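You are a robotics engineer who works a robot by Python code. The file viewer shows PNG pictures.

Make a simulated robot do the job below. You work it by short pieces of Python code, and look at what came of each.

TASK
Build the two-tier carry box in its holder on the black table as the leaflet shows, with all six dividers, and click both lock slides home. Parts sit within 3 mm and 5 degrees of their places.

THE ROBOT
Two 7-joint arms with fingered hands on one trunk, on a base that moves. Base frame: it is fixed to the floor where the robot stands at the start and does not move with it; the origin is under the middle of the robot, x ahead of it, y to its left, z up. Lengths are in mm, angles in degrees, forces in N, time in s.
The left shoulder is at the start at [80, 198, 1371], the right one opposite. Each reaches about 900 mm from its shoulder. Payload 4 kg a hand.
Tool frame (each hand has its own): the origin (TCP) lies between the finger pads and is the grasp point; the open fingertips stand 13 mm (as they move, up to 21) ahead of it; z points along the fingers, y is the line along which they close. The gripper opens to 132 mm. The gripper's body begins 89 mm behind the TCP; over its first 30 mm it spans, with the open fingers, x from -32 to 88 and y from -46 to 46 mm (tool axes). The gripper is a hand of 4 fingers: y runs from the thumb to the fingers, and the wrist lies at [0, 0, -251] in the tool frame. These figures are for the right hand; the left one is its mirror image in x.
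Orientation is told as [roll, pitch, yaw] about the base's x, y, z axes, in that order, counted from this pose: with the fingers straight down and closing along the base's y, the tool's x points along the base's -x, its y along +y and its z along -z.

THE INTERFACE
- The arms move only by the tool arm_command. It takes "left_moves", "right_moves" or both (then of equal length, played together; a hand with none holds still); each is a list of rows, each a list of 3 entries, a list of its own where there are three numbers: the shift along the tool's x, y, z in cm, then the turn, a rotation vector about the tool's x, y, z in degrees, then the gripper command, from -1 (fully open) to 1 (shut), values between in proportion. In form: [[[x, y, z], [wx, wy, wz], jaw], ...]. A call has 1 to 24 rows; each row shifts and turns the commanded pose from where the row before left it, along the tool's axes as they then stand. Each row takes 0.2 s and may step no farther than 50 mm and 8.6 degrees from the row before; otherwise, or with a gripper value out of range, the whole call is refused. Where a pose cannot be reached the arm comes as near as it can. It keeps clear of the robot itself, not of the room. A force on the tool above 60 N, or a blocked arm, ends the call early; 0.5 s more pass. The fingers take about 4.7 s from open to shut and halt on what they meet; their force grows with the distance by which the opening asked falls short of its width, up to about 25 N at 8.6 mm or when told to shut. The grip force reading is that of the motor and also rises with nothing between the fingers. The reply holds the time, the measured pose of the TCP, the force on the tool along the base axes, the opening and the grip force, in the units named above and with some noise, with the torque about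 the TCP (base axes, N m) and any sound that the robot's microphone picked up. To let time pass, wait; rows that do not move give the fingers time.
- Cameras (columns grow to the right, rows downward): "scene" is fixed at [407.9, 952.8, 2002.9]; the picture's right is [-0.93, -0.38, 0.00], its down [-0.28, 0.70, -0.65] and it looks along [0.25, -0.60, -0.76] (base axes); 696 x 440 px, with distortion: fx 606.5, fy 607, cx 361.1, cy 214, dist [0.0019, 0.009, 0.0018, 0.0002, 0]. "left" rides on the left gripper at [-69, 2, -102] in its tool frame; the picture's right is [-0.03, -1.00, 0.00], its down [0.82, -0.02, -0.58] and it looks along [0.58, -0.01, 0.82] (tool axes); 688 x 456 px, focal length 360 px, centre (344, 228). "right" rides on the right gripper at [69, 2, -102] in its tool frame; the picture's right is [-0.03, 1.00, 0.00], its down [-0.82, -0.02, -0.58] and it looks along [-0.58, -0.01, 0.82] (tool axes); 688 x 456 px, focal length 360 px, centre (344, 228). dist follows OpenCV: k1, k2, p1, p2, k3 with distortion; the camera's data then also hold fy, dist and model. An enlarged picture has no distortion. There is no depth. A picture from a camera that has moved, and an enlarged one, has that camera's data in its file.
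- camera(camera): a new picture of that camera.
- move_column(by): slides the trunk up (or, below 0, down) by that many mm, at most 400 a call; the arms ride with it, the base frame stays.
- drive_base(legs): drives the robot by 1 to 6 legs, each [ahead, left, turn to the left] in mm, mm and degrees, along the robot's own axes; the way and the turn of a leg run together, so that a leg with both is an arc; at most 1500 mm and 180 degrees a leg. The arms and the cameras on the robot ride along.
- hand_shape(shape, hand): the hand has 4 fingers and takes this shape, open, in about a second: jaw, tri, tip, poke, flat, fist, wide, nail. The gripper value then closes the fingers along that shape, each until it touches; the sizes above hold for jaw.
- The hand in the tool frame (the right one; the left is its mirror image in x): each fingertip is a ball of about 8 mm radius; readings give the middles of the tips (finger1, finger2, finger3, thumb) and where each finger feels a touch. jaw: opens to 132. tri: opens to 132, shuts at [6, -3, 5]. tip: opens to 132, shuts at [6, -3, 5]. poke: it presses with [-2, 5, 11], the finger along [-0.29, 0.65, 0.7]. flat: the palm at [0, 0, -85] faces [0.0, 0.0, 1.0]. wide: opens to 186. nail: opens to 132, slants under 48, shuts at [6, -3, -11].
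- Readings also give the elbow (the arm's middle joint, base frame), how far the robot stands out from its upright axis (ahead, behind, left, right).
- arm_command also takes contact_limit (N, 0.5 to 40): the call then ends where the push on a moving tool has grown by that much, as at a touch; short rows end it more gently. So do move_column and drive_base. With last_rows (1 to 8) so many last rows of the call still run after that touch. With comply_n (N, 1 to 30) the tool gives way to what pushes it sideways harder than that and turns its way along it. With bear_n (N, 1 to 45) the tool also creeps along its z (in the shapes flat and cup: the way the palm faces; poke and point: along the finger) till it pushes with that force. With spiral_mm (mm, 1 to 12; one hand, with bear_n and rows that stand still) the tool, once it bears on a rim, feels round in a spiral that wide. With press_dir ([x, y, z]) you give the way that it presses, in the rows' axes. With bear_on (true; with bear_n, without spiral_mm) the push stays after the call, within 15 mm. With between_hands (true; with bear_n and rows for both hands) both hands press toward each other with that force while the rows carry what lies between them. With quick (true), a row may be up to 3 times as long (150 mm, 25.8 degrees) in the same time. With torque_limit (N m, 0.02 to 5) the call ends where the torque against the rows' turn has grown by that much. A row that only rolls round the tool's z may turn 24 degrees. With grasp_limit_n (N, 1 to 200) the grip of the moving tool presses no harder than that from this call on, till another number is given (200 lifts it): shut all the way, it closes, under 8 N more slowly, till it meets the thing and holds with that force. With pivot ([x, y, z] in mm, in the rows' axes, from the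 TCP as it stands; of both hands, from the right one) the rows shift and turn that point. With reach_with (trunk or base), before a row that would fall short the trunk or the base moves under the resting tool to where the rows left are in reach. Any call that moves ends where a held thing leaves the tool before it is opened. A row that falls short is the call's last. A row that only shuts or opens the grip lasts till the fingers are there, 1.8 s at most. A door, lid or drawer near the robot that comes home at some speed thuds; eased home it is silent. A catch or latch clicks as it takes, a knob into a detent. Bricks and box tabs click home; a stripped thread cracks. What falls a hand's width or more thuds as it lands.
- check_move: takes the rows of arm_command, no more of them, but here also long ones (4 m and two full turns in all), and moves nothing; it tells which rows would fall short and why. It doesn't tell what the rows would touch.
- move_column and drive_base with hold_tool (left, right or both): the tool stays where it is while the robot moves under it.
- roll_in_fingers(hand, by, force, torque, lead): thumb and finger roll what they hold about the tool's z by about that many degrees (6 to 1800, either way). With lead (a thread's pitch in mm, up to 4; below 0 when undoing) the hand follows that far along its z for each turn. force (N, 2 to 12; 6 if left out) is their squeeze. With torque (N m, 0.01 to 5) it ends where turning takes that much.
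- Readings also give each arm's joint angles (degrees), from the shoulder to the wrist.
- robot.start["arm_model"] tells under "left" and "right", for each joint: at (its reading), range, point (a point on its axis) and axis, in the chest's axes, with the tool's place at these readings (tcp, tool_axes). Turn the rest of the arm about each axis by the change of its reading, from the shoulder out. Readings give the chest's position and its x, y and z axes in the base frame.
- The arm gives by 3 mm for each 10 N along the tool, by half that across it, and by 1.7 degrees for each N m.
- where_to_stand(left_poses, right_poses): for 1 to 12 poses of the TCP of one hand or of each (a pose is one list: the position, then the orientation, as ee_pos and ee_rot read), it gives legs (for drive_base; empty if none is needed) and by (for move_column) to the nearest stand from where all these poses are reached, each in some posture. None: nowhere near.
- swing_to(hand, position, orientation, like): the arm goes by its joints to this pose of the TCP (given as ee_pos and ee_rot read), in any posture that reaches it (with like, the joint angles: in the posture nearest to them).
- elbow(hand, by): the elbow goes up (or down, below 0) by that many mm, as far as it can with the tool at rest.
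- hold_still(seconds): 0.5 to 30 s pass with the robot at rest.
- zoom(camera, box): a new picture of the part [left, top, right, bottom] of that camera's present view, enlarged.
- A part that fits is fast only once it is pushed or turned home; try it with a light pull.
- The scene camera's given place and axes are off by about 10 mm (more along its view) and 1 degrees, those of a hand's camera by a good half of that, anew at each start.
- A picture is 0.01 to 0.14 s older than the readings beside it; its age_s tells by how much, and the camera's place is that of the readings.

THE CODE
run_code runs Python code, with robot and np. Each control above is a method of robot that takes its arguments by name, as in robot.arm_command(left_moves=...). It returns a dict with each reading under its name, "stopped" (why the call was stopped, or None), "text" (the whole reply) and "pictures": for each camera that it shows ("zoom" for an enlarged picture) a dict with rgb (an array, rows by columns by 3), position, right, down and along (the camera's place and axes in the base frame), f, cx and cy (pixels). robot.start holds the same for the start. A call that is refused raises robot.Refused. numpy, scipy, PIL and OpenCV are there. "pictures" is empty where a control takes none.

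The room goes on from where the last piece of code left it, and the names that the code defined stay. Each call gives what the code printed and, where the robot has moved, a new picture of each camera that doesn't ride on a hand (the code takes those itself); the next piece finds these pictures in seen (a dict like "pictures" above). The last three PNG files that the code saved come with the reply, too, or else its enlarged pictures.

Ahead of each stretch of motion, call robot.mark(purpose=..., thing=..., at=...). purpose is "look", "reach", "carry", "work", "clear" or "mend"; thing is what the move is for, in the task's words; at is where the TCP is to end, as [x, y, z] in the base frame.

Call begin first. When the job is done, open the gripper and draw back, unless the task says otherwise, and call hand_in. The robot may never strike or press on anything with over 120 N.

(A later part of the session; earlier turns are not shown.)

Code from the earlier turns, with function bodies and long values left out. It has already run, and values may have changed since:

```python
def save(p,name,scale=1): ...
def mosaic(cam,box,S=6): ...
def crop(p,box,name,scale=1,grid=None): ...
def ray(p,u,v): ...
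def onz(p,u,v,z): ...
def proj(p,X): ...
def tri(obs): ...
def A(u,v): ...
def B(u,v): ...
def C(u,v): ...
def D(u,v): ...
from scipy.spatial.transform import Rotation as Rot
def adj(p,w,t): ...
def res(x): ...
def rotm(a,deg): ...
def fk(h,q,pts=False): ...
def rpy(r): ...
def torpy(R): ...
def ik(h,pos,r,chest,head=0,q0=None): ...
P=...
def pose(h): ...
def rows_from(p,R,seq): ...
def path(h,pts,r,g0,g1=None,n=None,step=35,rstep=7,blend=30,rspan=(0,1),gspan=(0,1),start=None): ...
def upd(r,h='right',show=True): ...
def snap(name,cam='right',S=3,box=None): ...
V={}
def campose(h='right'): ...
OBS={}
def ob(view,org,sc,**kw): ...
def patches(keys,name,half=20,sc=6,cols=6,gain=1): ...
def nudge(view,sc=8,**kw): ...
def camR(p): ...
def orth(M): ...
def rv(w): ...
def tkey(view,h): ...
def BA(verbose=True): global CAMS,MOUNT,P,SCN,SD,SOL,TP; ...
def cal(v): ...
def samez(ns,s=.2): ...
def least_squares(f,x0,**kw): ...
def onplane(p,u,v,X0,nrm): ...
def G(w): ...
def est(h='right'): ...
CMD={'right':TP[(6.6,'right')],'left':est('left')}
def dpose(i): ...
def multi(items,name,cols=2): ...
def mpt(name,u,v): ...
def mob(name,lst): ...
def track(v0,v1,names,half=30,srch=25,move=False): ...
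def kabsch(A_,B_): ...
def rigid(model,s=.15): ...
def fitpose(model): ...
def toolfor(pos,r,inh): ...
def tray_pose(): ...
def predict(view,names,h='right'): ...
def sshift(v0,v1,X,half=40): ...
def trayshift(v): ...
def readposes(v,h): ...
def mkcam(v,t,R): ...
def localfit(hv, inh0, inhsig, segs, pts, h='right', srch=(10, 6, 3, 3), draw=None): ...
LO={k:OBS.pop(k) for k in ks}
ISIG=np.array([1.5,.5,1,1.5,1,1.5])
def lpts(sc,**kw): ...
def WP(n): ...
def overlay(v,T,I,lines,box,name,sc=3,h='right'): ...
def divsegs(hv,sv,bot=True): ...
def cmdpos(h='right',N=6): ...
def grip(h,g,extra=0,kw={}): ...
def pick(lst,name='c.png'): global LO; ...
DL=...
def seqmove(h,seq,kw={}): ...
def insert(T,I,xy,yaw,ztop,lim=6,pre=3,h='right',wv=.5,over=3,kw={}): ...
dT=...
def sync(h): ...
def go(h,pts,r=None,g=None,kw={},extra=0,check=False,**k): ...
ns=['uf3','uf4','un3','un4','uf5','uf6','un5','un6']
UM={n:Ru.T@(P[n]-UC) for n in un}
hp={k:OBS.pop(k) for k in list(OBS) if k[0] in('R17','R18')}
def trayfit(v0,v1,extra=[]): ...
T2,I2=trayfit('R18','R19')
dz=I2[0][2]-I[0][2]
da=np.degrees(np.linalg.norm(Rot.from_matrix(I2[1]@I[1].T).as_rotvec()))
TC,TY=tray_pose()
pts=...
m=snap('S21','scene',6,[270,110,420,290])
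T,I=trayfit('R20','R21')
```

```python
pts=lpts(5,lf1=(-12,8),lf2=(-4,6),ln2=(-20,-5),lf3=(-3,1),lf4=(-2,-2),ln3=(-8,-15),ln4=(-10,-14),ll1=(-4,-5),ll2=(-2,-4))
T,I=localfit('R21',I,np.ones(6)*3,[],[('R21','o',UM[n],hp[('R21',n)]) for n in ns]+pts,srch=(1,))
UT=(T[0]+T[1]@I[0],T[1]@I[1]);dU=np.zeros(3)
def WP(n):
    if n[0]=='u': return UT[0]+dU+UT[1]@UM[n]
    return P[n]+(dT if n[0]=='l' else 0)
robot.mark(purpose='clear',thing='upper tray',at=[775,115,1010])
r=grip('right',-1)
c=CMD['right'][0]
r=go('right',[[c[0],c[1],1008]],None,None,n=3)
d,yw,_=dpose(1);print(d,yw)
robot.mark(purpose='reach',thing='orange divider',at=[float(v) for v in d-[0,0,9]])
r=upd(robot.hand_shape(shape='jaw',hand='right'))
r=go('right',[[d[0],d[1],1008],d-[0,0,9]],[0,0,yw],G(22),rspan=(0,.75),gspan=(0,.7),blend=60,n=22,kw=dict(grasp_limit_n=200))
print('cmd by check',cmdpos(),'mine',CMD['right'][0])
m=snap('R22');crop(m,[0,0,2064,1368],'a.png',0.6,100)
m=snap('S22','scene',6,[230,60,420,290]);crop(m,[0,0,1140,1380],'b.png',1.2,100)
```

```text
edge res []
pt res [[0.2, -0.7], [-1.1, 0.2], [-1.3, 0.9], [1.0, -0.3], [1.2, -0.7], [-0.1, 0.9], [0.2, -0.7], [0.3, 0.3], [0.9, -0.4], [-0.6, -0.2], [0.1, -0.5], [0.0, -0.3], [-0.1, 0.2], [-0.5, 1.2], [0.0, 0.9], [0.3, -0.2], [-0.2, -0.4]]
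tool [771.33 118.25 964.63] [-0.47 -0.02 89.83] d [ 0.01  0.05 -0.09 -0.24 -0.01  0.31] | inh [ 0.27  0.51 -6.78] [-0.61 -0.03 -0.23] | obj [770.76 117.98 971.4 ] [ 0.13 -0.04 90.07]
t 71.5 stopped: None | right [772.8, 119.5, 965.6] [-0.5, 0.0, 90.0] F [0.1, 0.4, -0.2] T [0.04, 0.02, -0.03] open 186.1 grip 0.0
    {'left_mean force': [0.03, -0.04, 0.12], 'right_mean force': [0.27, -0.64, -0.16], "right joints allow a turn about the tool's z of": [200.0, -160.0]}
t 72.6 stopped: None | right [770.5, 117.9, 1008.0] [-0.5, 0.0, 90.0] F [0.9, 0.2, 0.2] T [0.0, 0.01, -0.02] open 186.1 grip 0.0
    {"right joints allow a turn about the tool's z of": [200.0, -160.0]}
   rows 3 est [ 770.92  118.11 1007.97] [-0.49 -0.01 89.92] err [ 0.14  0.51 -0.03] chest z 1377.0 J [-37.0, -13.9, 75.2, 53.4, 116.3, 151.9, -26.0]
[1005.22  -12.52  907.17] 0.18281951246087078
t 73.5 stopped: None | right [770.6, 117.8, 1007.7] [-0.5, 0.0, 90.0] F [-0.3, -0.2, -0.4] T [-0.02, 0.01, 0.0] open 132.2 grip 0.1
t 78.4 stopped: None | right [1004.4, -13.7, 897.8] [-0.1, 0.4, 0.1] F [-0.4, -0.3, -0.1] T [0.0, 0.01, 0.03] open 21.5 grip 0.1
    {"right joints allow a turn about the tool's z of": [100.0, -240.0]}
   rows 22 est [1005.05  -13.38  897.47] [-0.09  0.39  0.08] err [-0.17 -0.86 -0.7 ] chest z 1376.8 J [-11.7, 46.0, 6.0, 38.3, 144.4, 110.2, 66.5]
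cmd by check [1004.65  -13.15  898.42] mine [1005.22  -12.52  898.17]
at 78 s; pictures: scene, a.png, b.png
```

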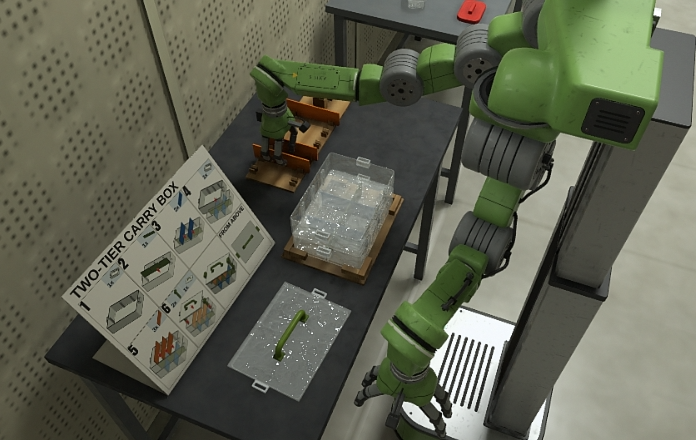

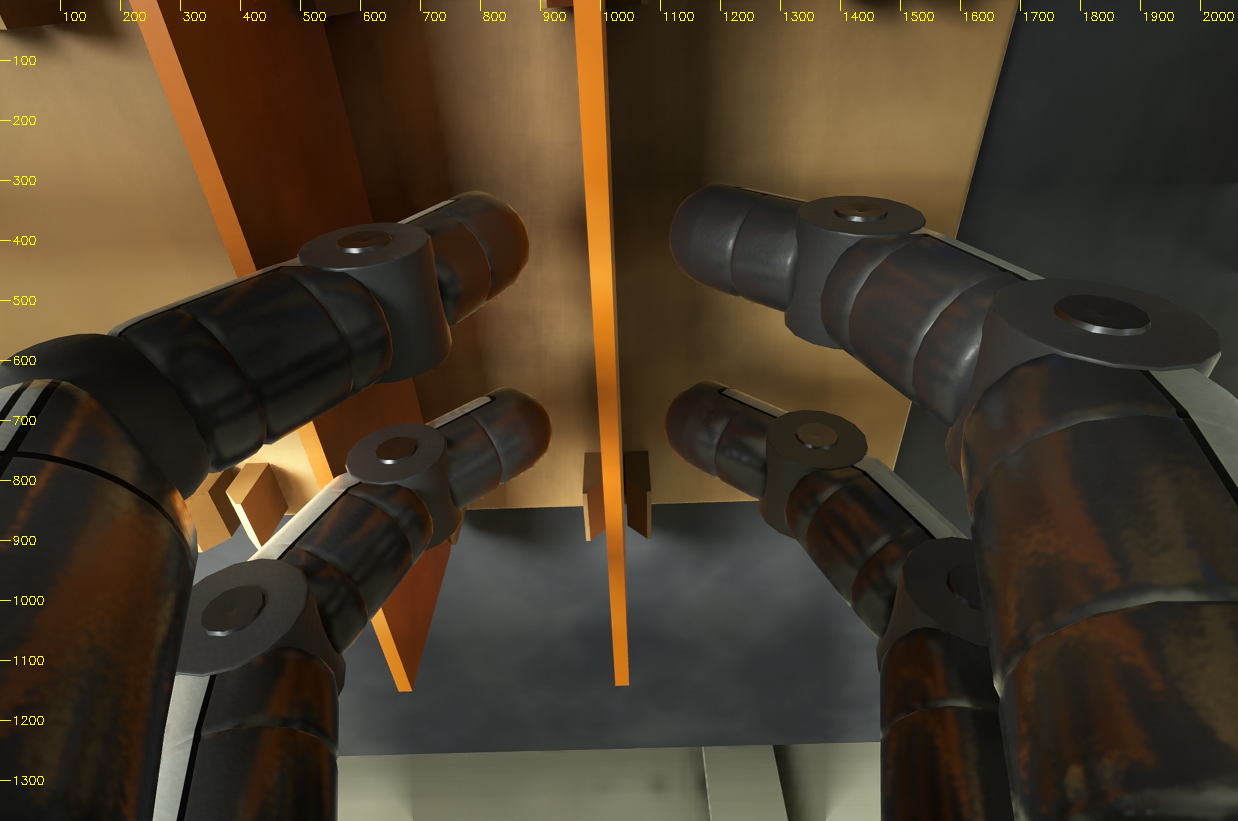

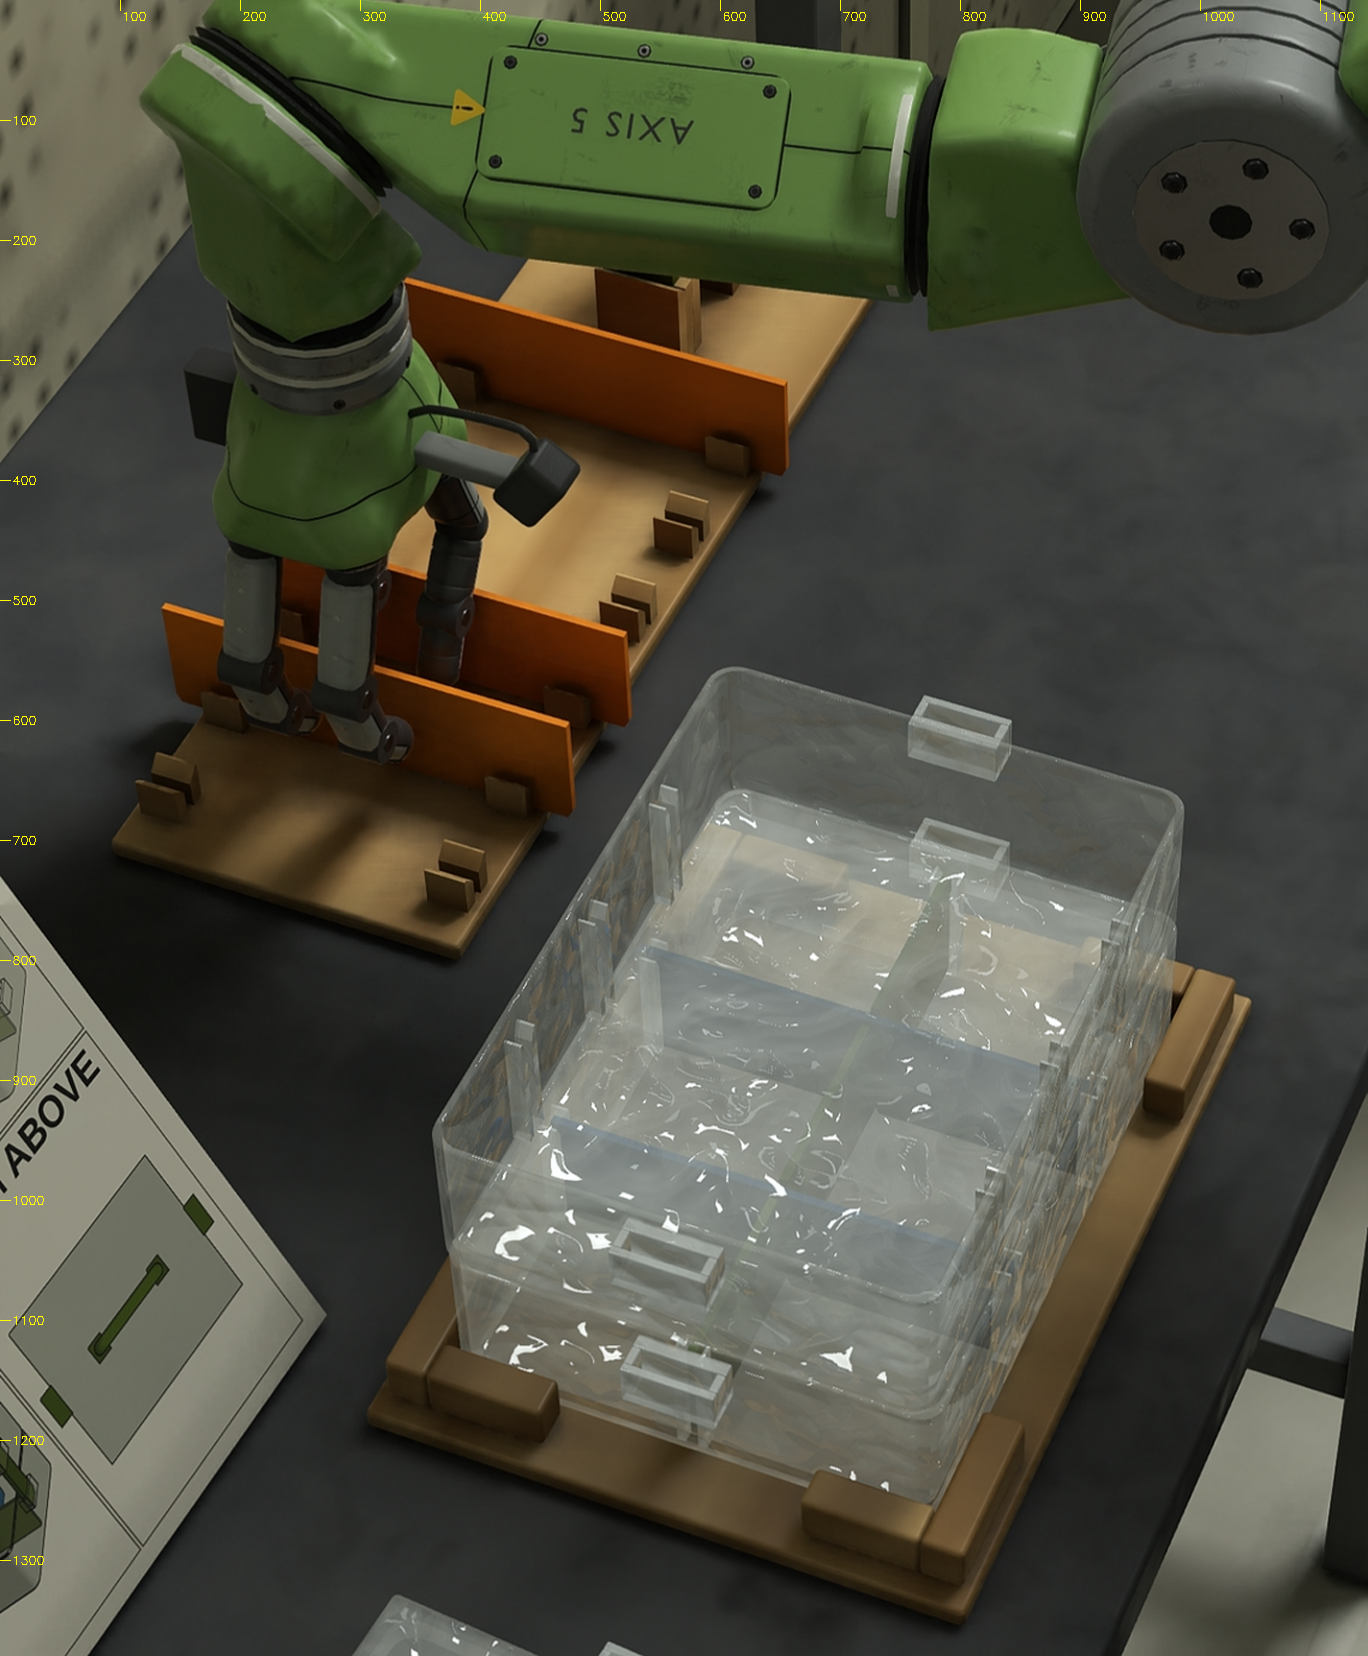

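```python
def ushift(v):
    a=sshift('S21',v,UT[0]+[0,120,0]);print('upper shift',a);return a[0]
dU=ushift('S22')
def carry_orange(off,tag,I=(np.array([-.6,0,-9.5]),np.eye(3)),zc=1040):
    CMD['right']=(cmdpos(),CMD['right'][1])
    r=grip('right',1)
    assert r['right_finger_force']>15
    tg=UT[0]+dU+[0,off,0]
    robot.mark(purpose='carry',thing='orange divider',at=[float(tg[0]),float(tg[1]),962])
    c=CMD['right'][0]
    tc=np.array(r['right_touch']);yy=tc[:,1].mean() if len(tc)==4 else 0
    t,R=toolfor([tg[0],tg[1],1034],[0,0,0.07],(I[0]+[0,yy,0],I[1]))
    r=go('right',[[c[0],c[1],zc],[t[0],t[1],zc],t],R,blend=30,step=30,extra=1)
    print('cmd by check',cmdpos(),'mine',CMD['right'][0])
    m=snap('R'+tag);crop(m,[0,0,2064,1368],'a.png',0.6,100)
    m=snap('S'+tag,'scene',6,[270,100,420,290]);crop(m,[0,0,900,1140],'b.png',1.1,100)
    return r
r=carry_orange(55.8,'23')
pick([('R23',['uf1','uf2','uf5','uf6']),('S23',['R_s1','R_s2','uf5','uf6','un5','un6'])])
```

```text
upper shift (array([ 0.13, -0.07, -0.  ]), 0.93)
t 79.7 stopped: None | right [1004.3, -13.8, 897.9] [-0.1, 0.2, 0.2] F [0.0, 0.3, -0.3] T [-0.03, 0.02, 0.01] open 0.0 grip 25.4
    {'left_mean force': [-0.16, -0.11, 0.17], 'right_mean force': [0.12, -0.26, 0.2], 'right_touch': [[18.1, 1.5, 4.6], [-18.4, 1.4, 4.4], [-18.2, -0.8, 6.6], [17.5, -1.5, 5.0]], "right joints allow a turn about the tool's z of": [100.0, -240.0]}
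t 83.2 stopped: None | right [773.5, 173.2, 1023.0] [-0.4, -0.1, 0.1] F [0.3, -1.1, -1.1] T [-0.02, 0.01, -0.03] open 0.0 grip 25.0
    {'right_touch': [[17.5, 2.4, 5.3], [-18.2, 1.5, 4.4], [-17.8, -0.8, 5.7], [17.5, -0.5, 3.4]], "right joints allow a turn about the tool's z of": [110.0, -250.0]}
   rows 16 est [ 773.06  173.65 1022.38] [-0.33 -0.11  0.12] err [ 2.77  0.09 -2.12] chest z 1376.5 J [-42.3, 1.6, 61.1, 55.3, 105.6, 163.8, 58.5]
cmd by check [ 771.37  174.55 1024.27] mine [ 770.29  173.56 1024.5 ]
at 83 s; pictures: scene, a.png, b.png, c.png
```

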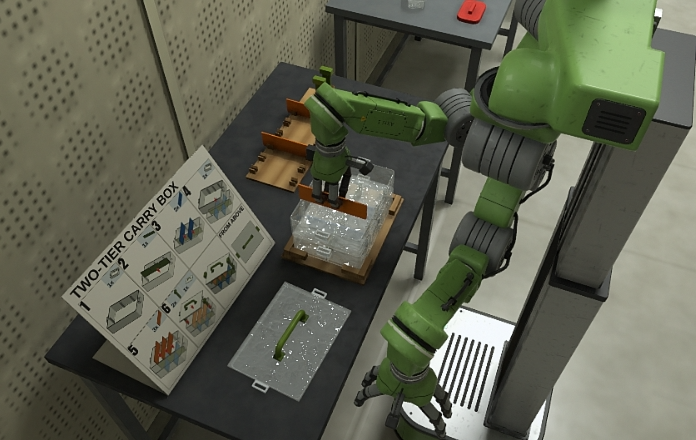

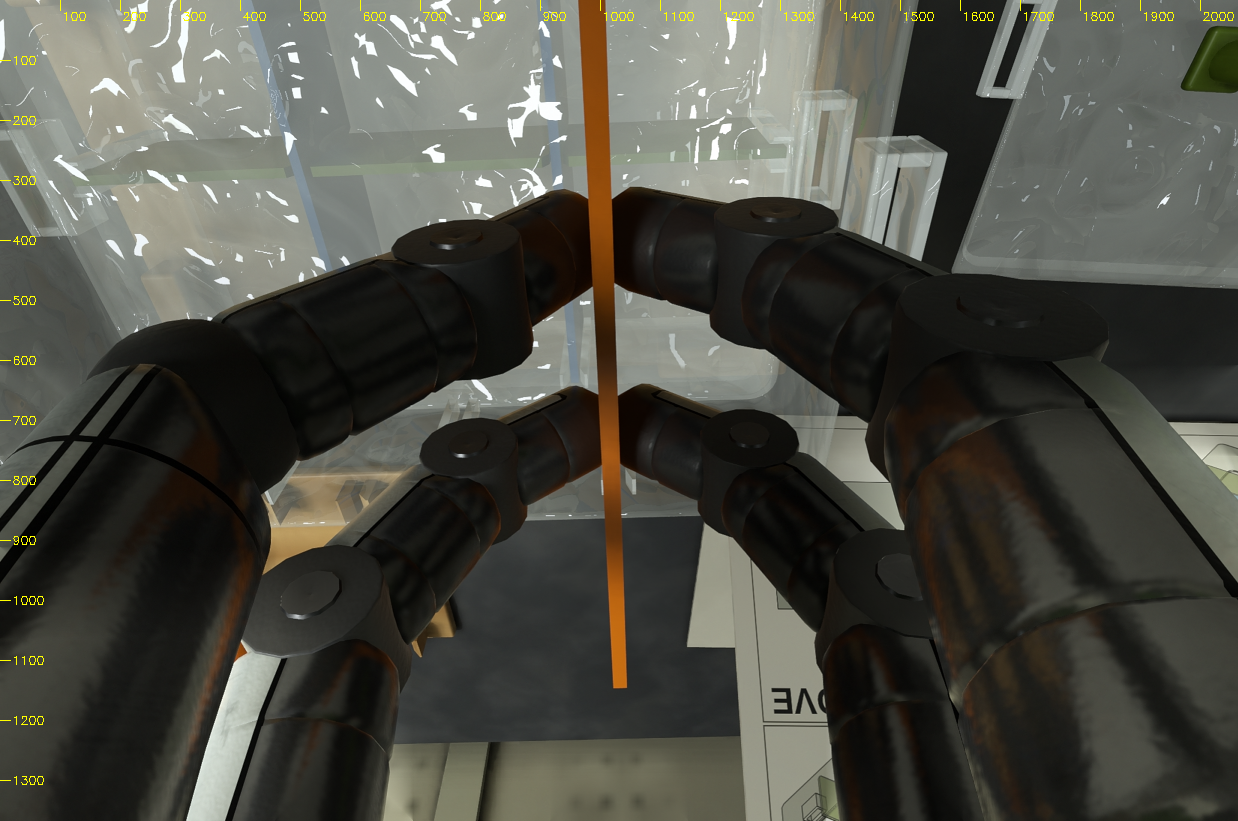

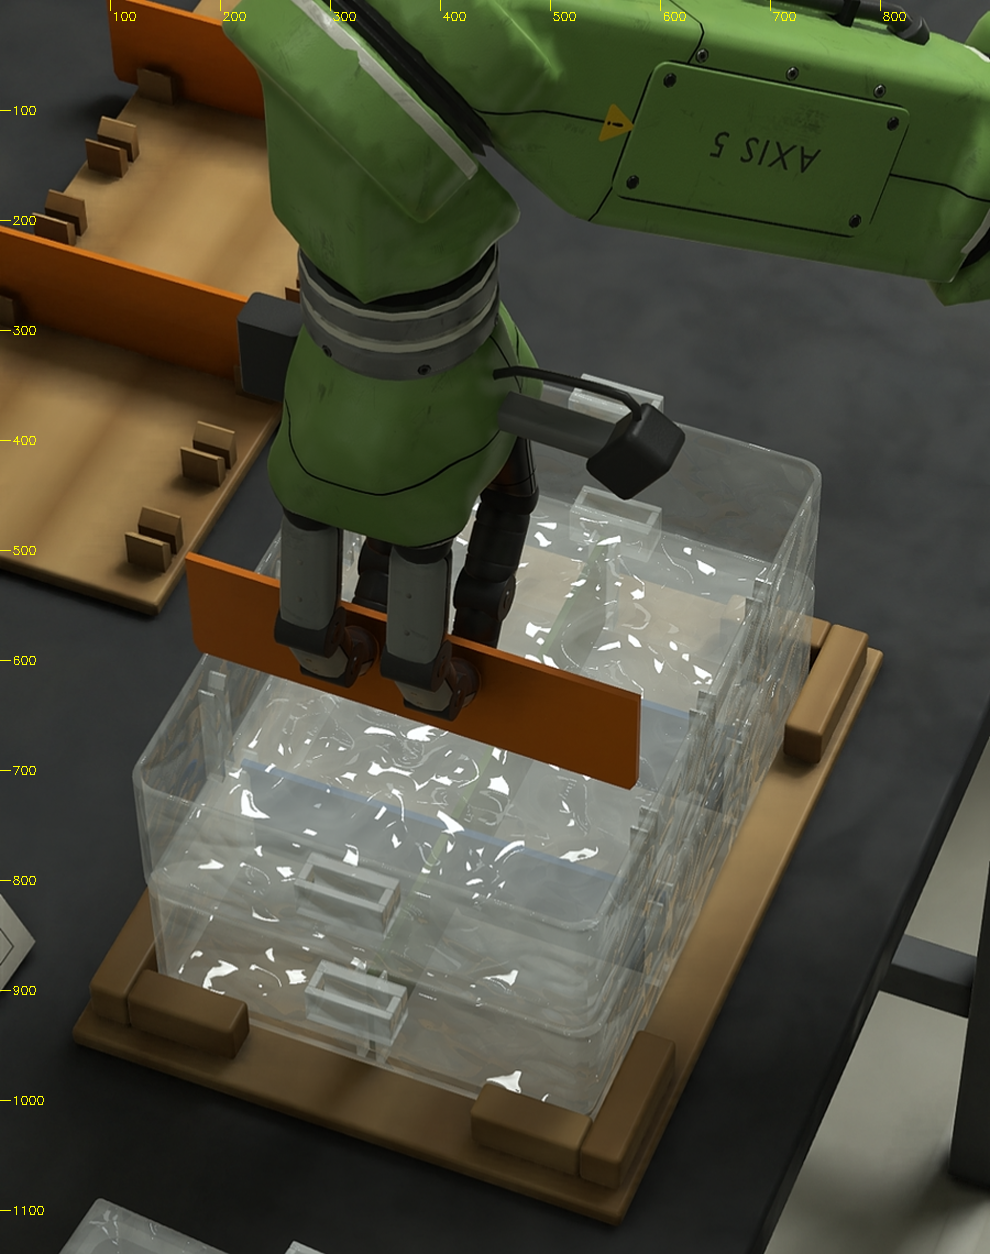

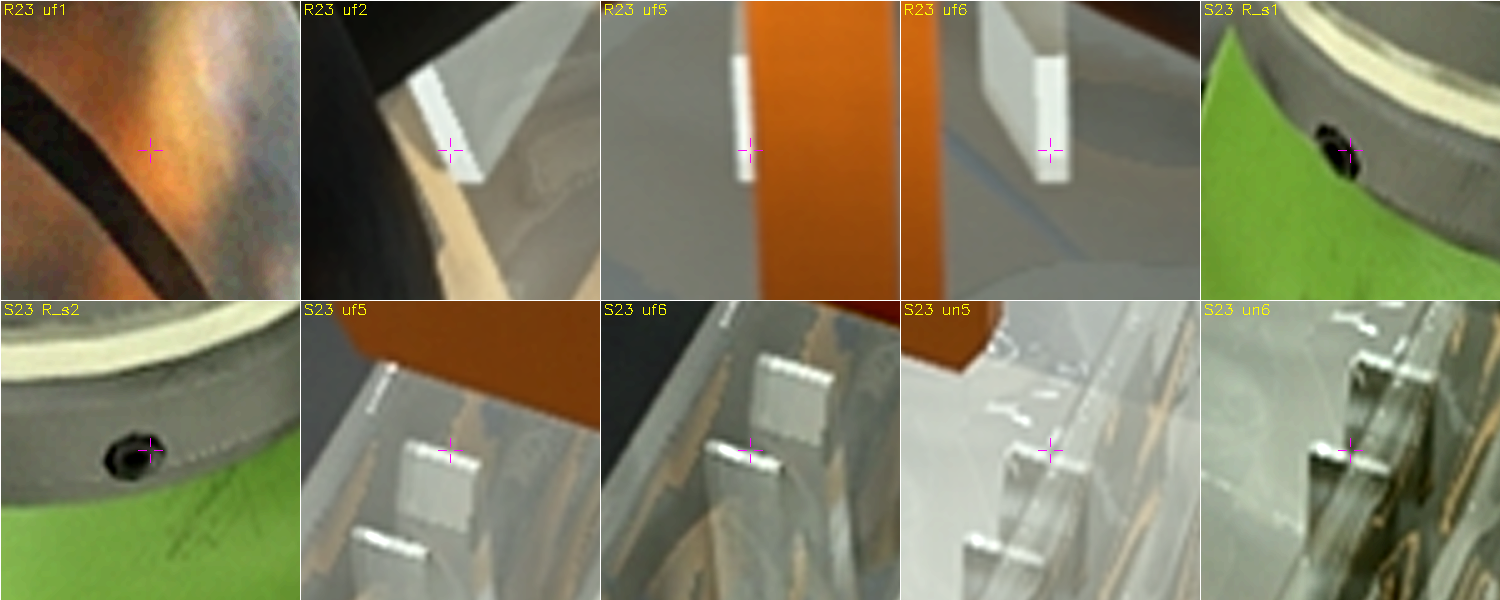

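```python
LO={k:v for k,v in LO.items() if k[0][0]=='R' or k[1][1]=='_'}
pts=lpts(5,uf2=(-7,-25),uf6=(2,-31),R_s1=(-12,2),R_s2=(-16,6))
def osegs(hv,sv): return divsegs(hv,sv,False)+[(hv,'o',[48,1.5,0],[35,1.5,0],12),(hv,'o',[-55,1.5,0],[-79,1.5,0],12)]
T,I=localfit('R23',(np.array([-.6,.5,-9.5]),rv([.3,-.3,.2])),ISIG,osegs('R23','S23'),pts,srch=(12,8,6,4,3))
overlay('R23',T,I,DL,[880,0,1180,1200],'a.png',1.2);overlay('S23',T,I,DL,[150,480,610,740],'b.png',3)
```

```text
edge res [(-0.0, 0.1), (0.0, 0.1), (-0.0, 0.1), (0.0, 0.1), (-0.3, 0.2), (0.3, 0.2), (-0.3, 0.1), (-0.5, 0.0), (-0.0, 0.0), (0.2, 0.1), (0.3, 0.1)]
pt res [[-0.1, -0.4], [-0.2, 0.6], [-0.1, 0.3], [0.7, -0.4]]
tool [ 774.29  173.62 1022.56] [-0.34 -0.1   0.1 ] d [-0.01  0.01 -0.02  1.23 -0.03  0.18] | inh [ -0.72   0.4  -10.44] [ 0.2  -0.26  0.43] | obj [ 774.99  174.08 1033.  ] [-0.53 -0.36 -0.33]
at 83 s; pictures: a.png, b.png
```

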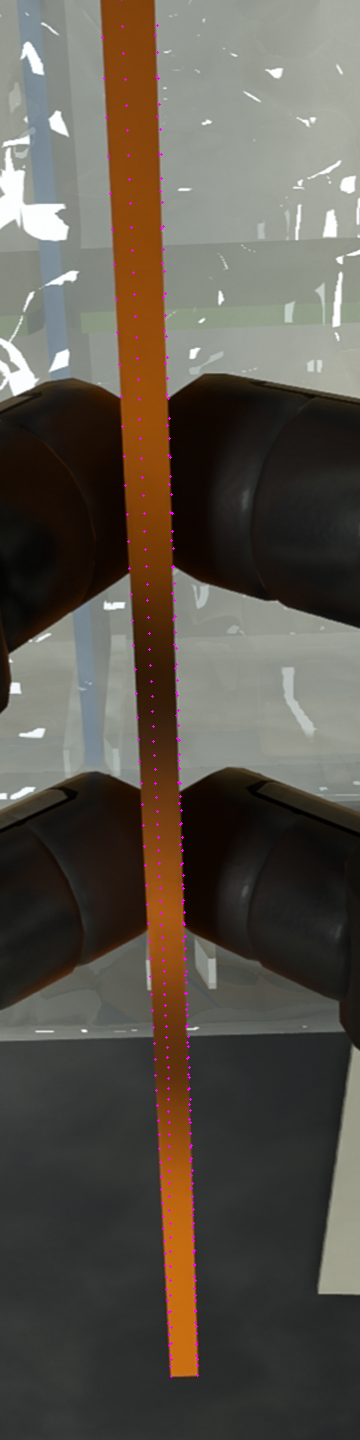

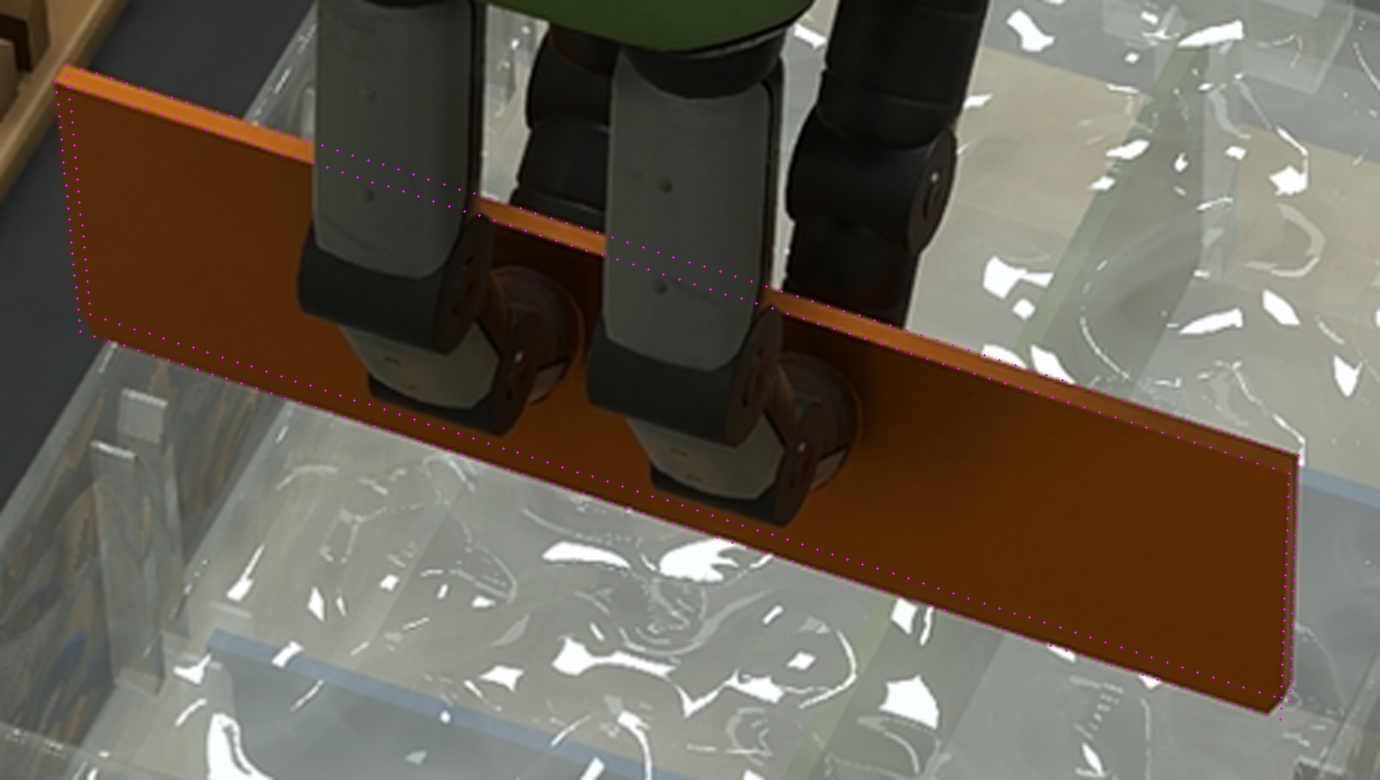

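```python
r=insert(T,I,(UT[0]+dU+[0,55.8,0])[:2],.07,971,wv=.6)
m=snap('R24');crop(m,[0,0,2064,1368],'a.png',0.6,100)
m=snap('S24','scene',6,[270,110,420,290]);crop(m,[0,0,900,1080],'b.png',1.1,100)
```

```text
t 86.6 stopped: None | right [768.6, 173.5, 960.3] [0.2, 0.3, 0.5] F [-0.3, -1.7, 3.2] T [-0.03, -0.03, 0.0] open 0.0 grip 24.9
    {'right_touch': [[18.1, 2.6, 3.8], [-18.0, 1.6, 4.6], [-17.0, -1.6, 5.2], [17.9, -1.2, 3.7]], "right joints allow a turn about the tool's z of": [110.0, -260.0]}
   est [768.62 174.38 959.92] [0.2  0.26 0.5 ] cmd [768.04 173.98 958.8 ] [0.2  0.26 0.5 ]
part [769.38 174.75 970.36] wanted [770.89 173.71] 971
at 87 s; pictures: scene, a.png, b.png
```

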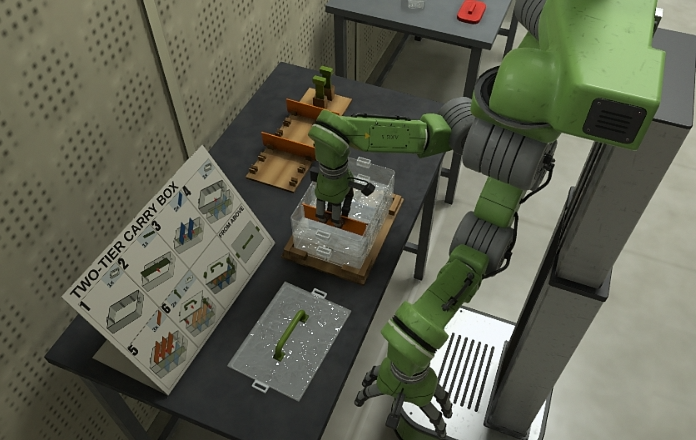

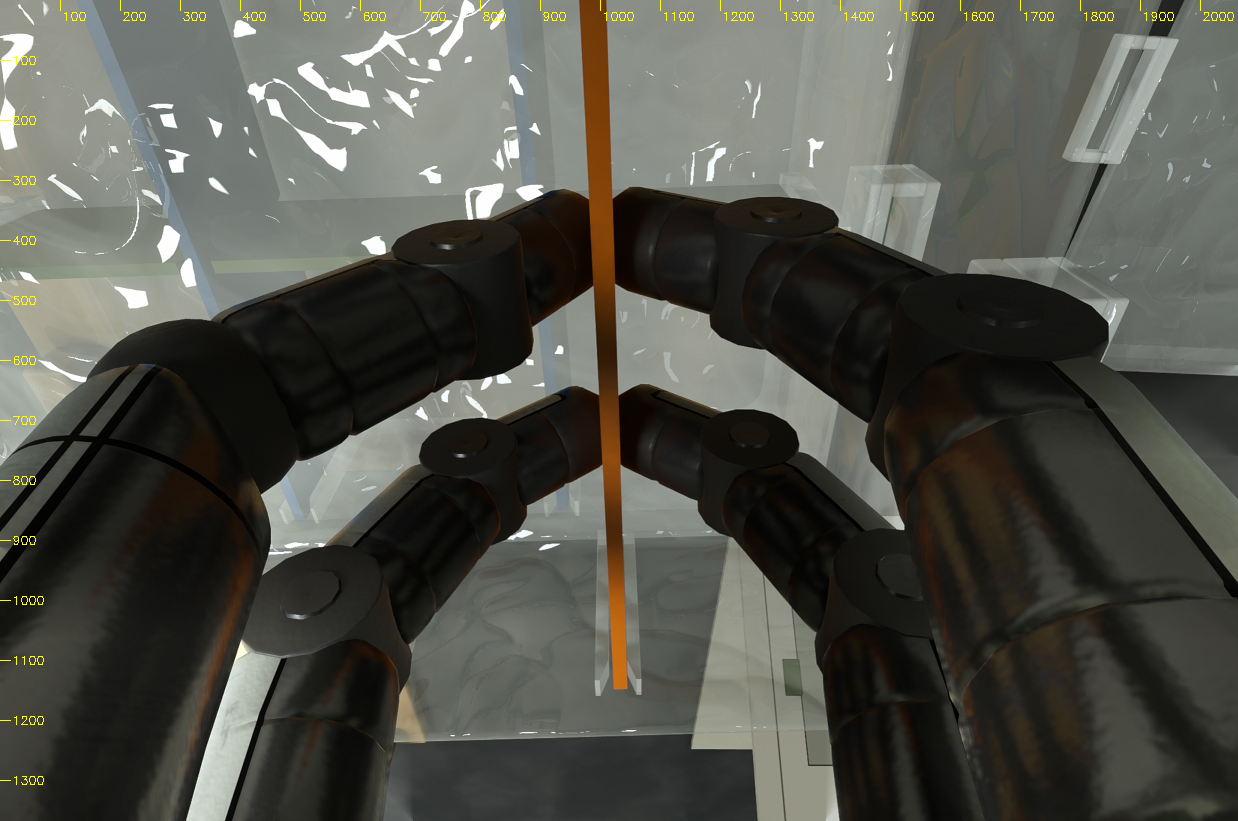

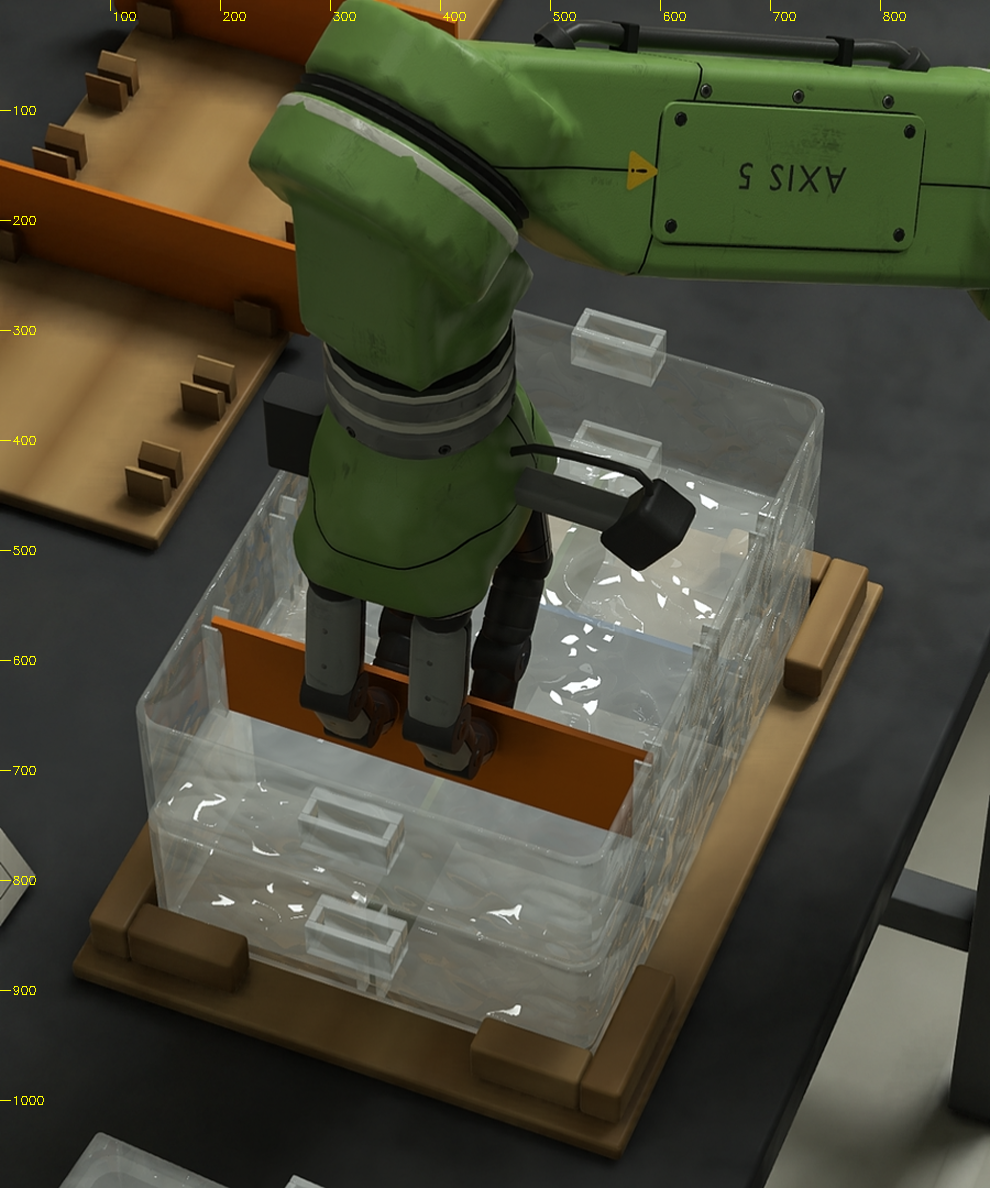

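```python
robot.mark(purpose='clear',thing='orange divider',at=[769,174,1015])
r=grip('right',G(22));assert r['right_opening']>15
d,yw,_=dpose(2);print(d,yw)
robot.mark(purpose='reach',thing='orange divider',at=[float(v) for v in d-[0,0,9]])
c=CMD['right'][0]
r=go('right',[[c[0],c[1],1015],[d[0],d[1],1015],d-[0,0,9]],[0,0,yw],None,rspan=(.12,.85),blend=45,step=32)
print('cmd by check',cmdpos(),'mine',CMD['right'][0])
m=snap('R25');crop(m,[0,0,2064,1368],'a.png',0.5,100)
m=snap('S25','scene',6,[230,60,420,290]);crop(m,[0,0,1140,1380],'b.png',1,100)
def ushift(v):
    a=sshift('S22',v,UT[0]+[0,120,0]);b=sshift('S22',v,UT[0]+[0,-120,0]);print('upper shift',a,b);return (a[0]+b[0])/2+[.13,-.07,0],np.degrees((b[0][0]-a[0][0])/240)+.07
dU,UYW=ushift('S25');print(dU,UYW)
crop(V['M0'],[1600,70,1820,380],'c.png',5,50)
```

```text
t 88.4 stopped: None | right [768.2, 173.9, 961.0] [0.2, 0.3, 0.5] F [0.0, -0.9, 0.7] T [0.01, -0.01, 0.02] open 23.2 grip 0.0
    {'left_mean force': [0.01, -0.11, -0.09], 'right_mean force': [-0.36, -0.22, 0.91], "right joints allow a turn about the tool's z of": [110.0, -260.0]}
[1005.18  -62.52  907.14] 0.16118630850938395
t 92.0 stopped: None | right [1004.3, -63.2, 897.1] [-0.1, 0.1, 0.1] F [-0.5, 0.0, 1.1] T [0.03, 0.01, 0.01] open 23.2 grip 0.1
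    {"right joints allow a turn about the tool's z of": [110.0, -240.0]}
   rows 15 est [1004.43  -62.94  897.08] [-0.04  0.15  0.05] err [-0.75 -0.42 -1.06] chest z 1378.5 J [-6.8, 38.9, 17.1, 34.6, 144.2, 110.5, 61.4]
cmd by check [1004.13  -62.81  896.48] mine [1005.18  -62.52  898.14]
upper shift (array([-1.11,  0.04, -0.  ]), 0.91) (array([-1.09,  0.01, -0.  ]), 0.99)
[-0.97 -0.04 -0.  ] 0.07574242667652042
at 92 s; pictures: scene, a.png, b.png, c.png
```

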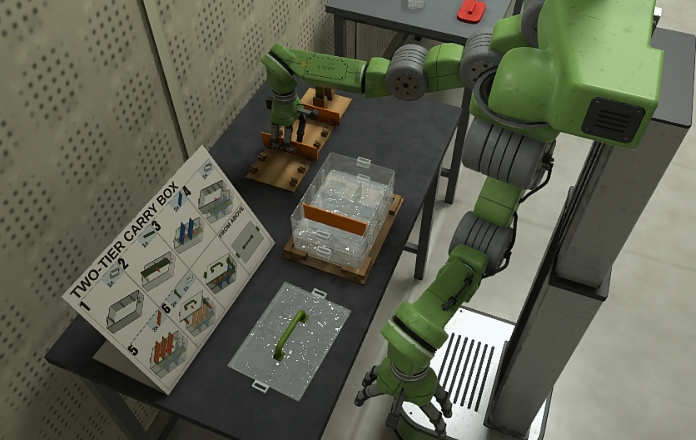

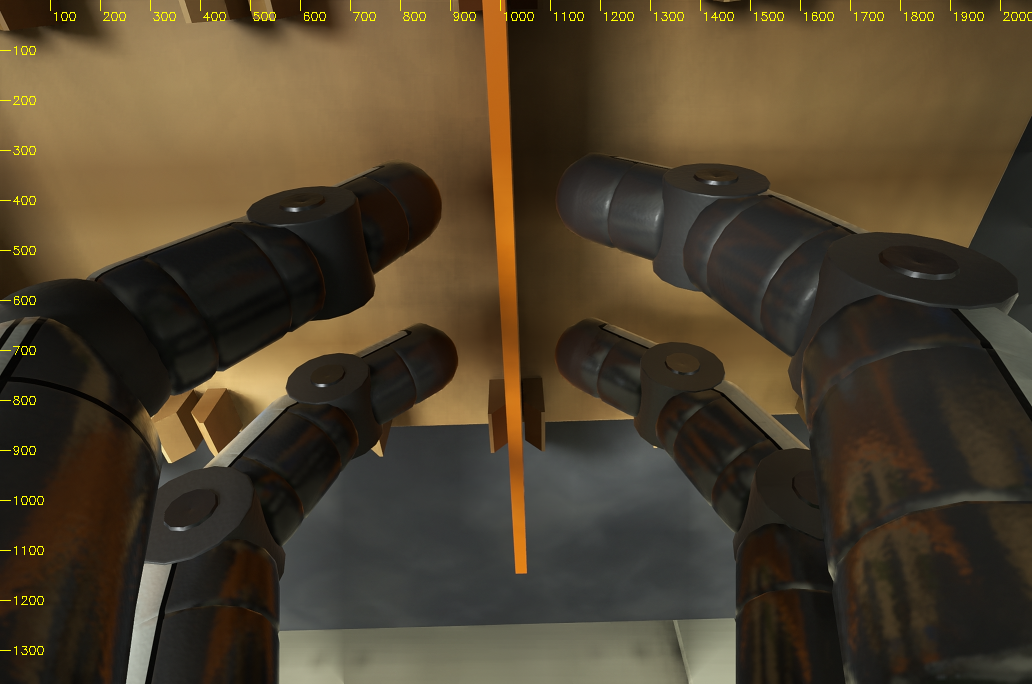

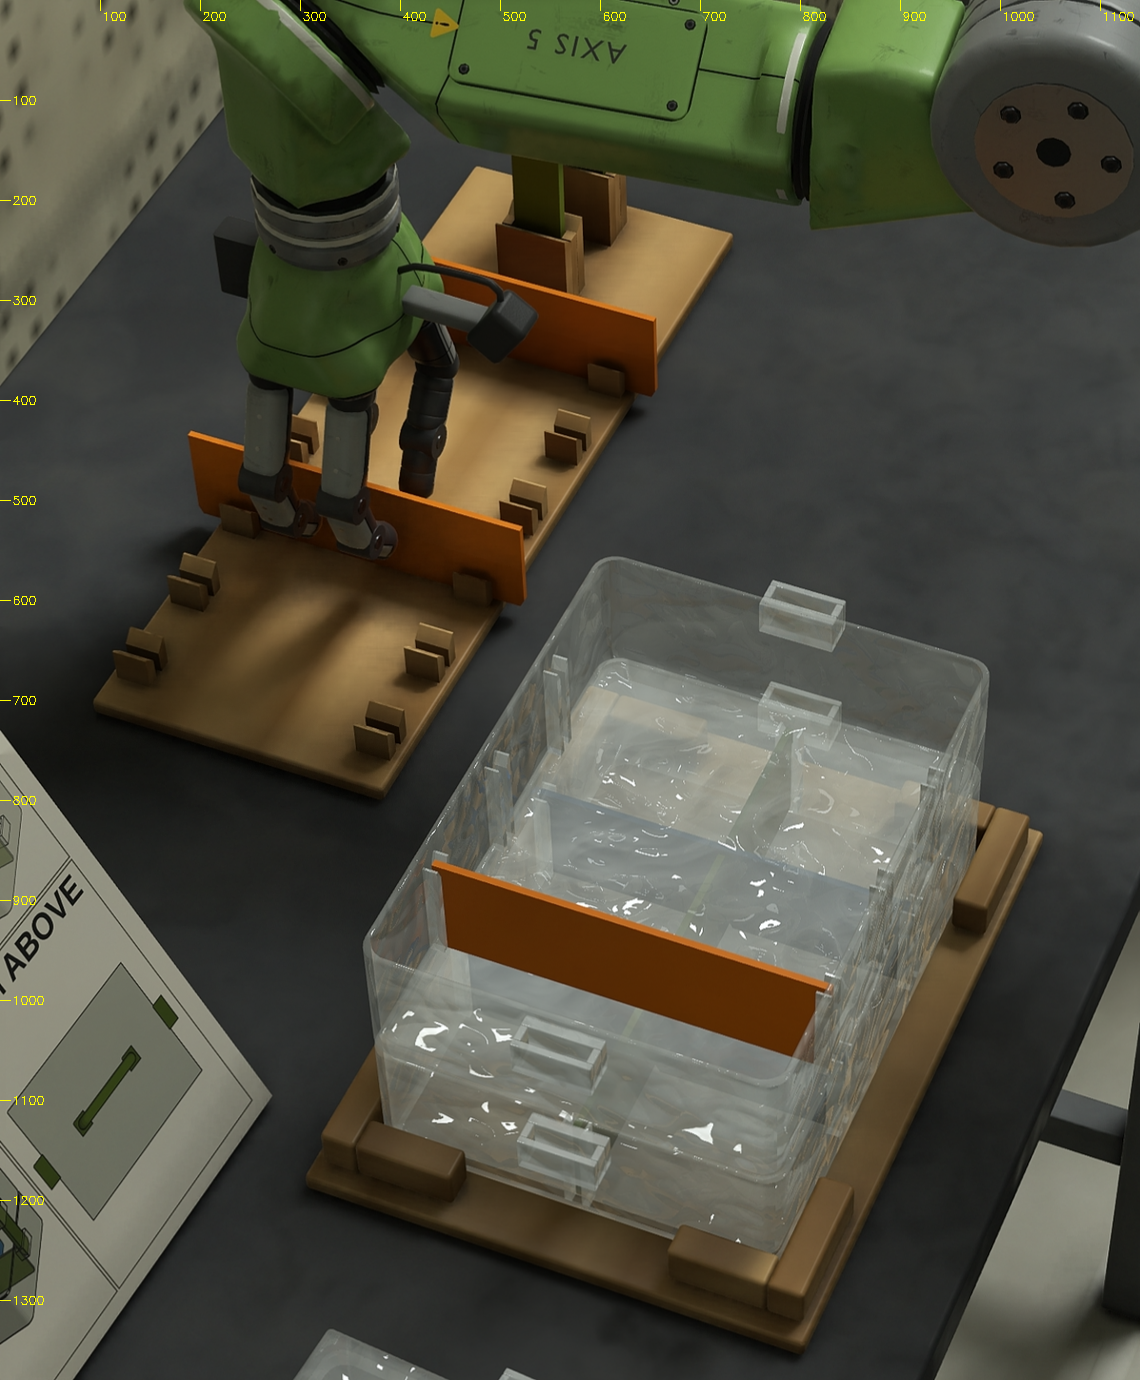

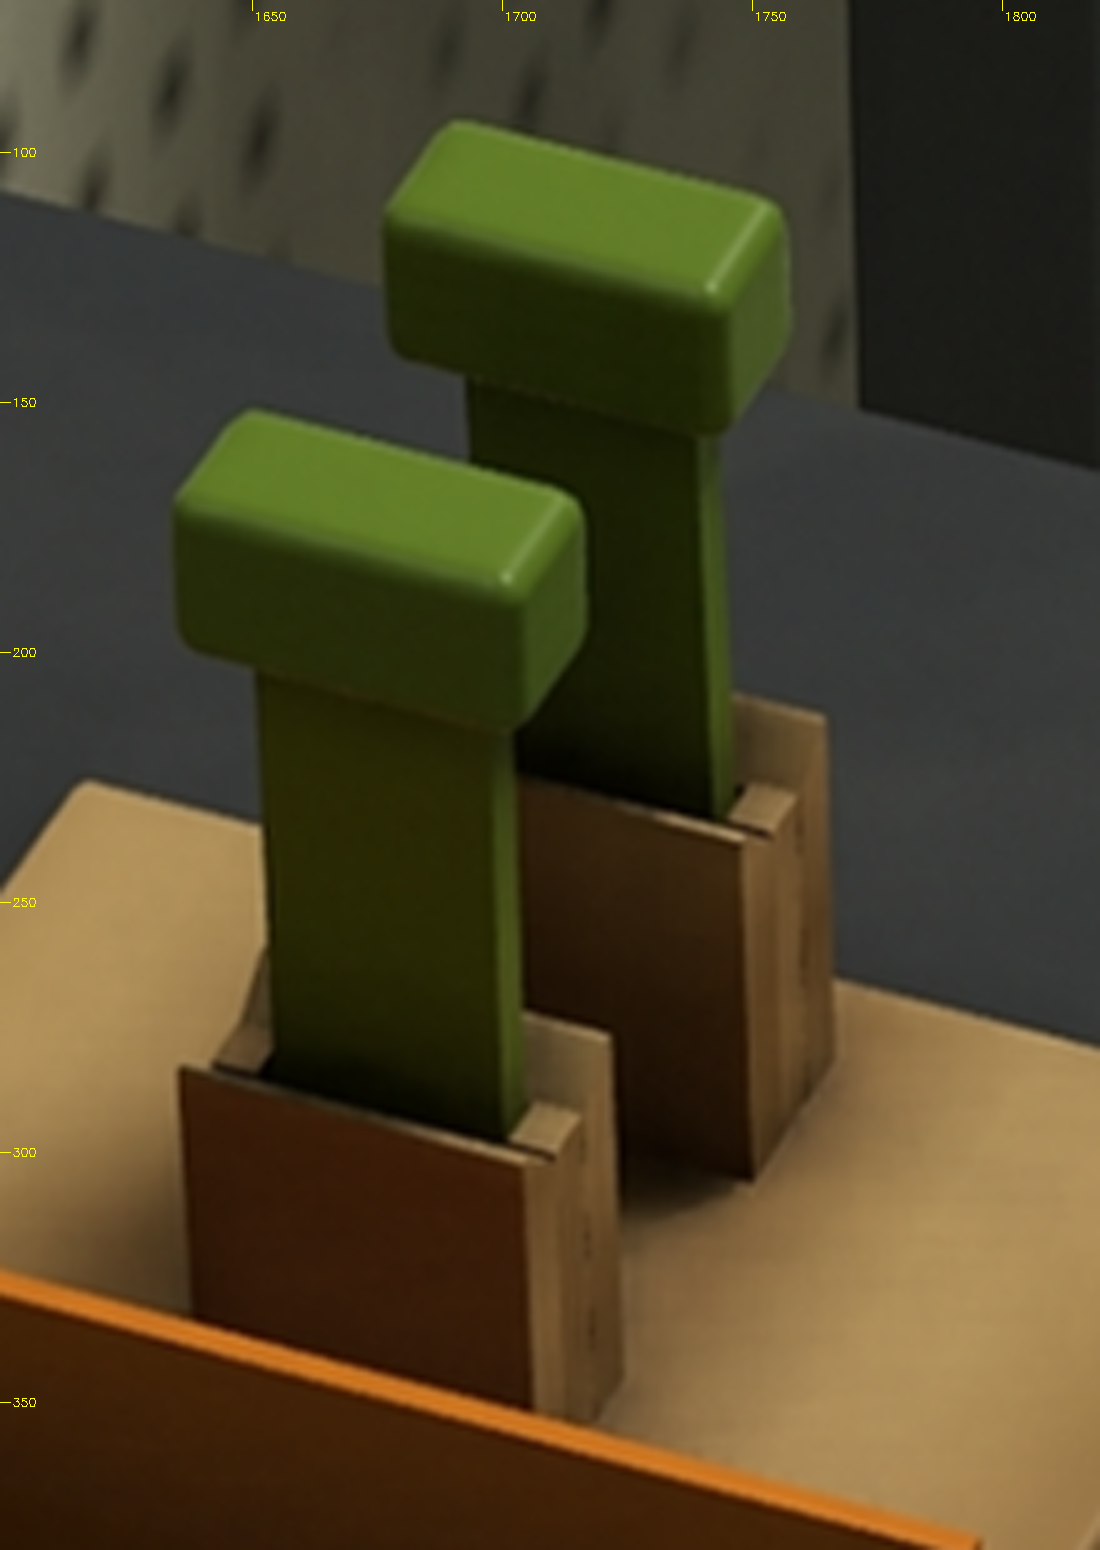

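```python
r=carry_orange(0,'26',I=(np.array([-.8,0,-10.5]),np.eye(3)),zc=1036)
pick([('R26',['uf3','uf4']),('S26',['R_s1','R_s2'])])
```

```text
t 93.5 stopped: None | right [1003.8, -63.4, 896.7] [-0.1, 0.1, 0.1] F [0.0, -0.3, 1.1] T [-0.03, 0.02, -0.02] open 0.0 grip 24.5
    {'left_mean force': [0.2, 0.01, 0.12], 'right_mean force': [0.03, 0.14, 0.14], 'right_touch': [[18.4, 1.4, 4.9], [-18.2, 1.7, 4.5], [-17.6, -1.5, 4.9], [18.5, -0.7, 4.4]], "right joints allow a turn about the tool's z of": [110.0, -240.0]}
t 97.0 stopped: None | right [768.2, 119.0, 1024.3] [-0.2, 0.0, 0.1] F [-0.6, -0.2, -0.3] T [0.01, 0.04, -0.02] open 0.0 grip 24.5
    {'right_touch': [[17.6, 1.7, 3.7], [-17.9, 2.2, 5.2], [-18.0, -1.0, 4.4], [17.9, -1.4, 4.5]], "right joints allow a turn about the tool's z of": [110.0, -240.0]}
   rows 16 est [ 768.1   118.67 1024.32] [-0.15  0.03  0.14] err [-0.89  0.96  0.82] chest z 1373.6 J [-37.1, -11.9, 74.3, 55.7, 105.2, 164.5, 52.7]
cmd by check [ 769.76  118.05 1025.  ] mine [ 768.99  117.71 1023.5 ]
at 97 s; pictures: scene, a.png, b.png, c.png
```

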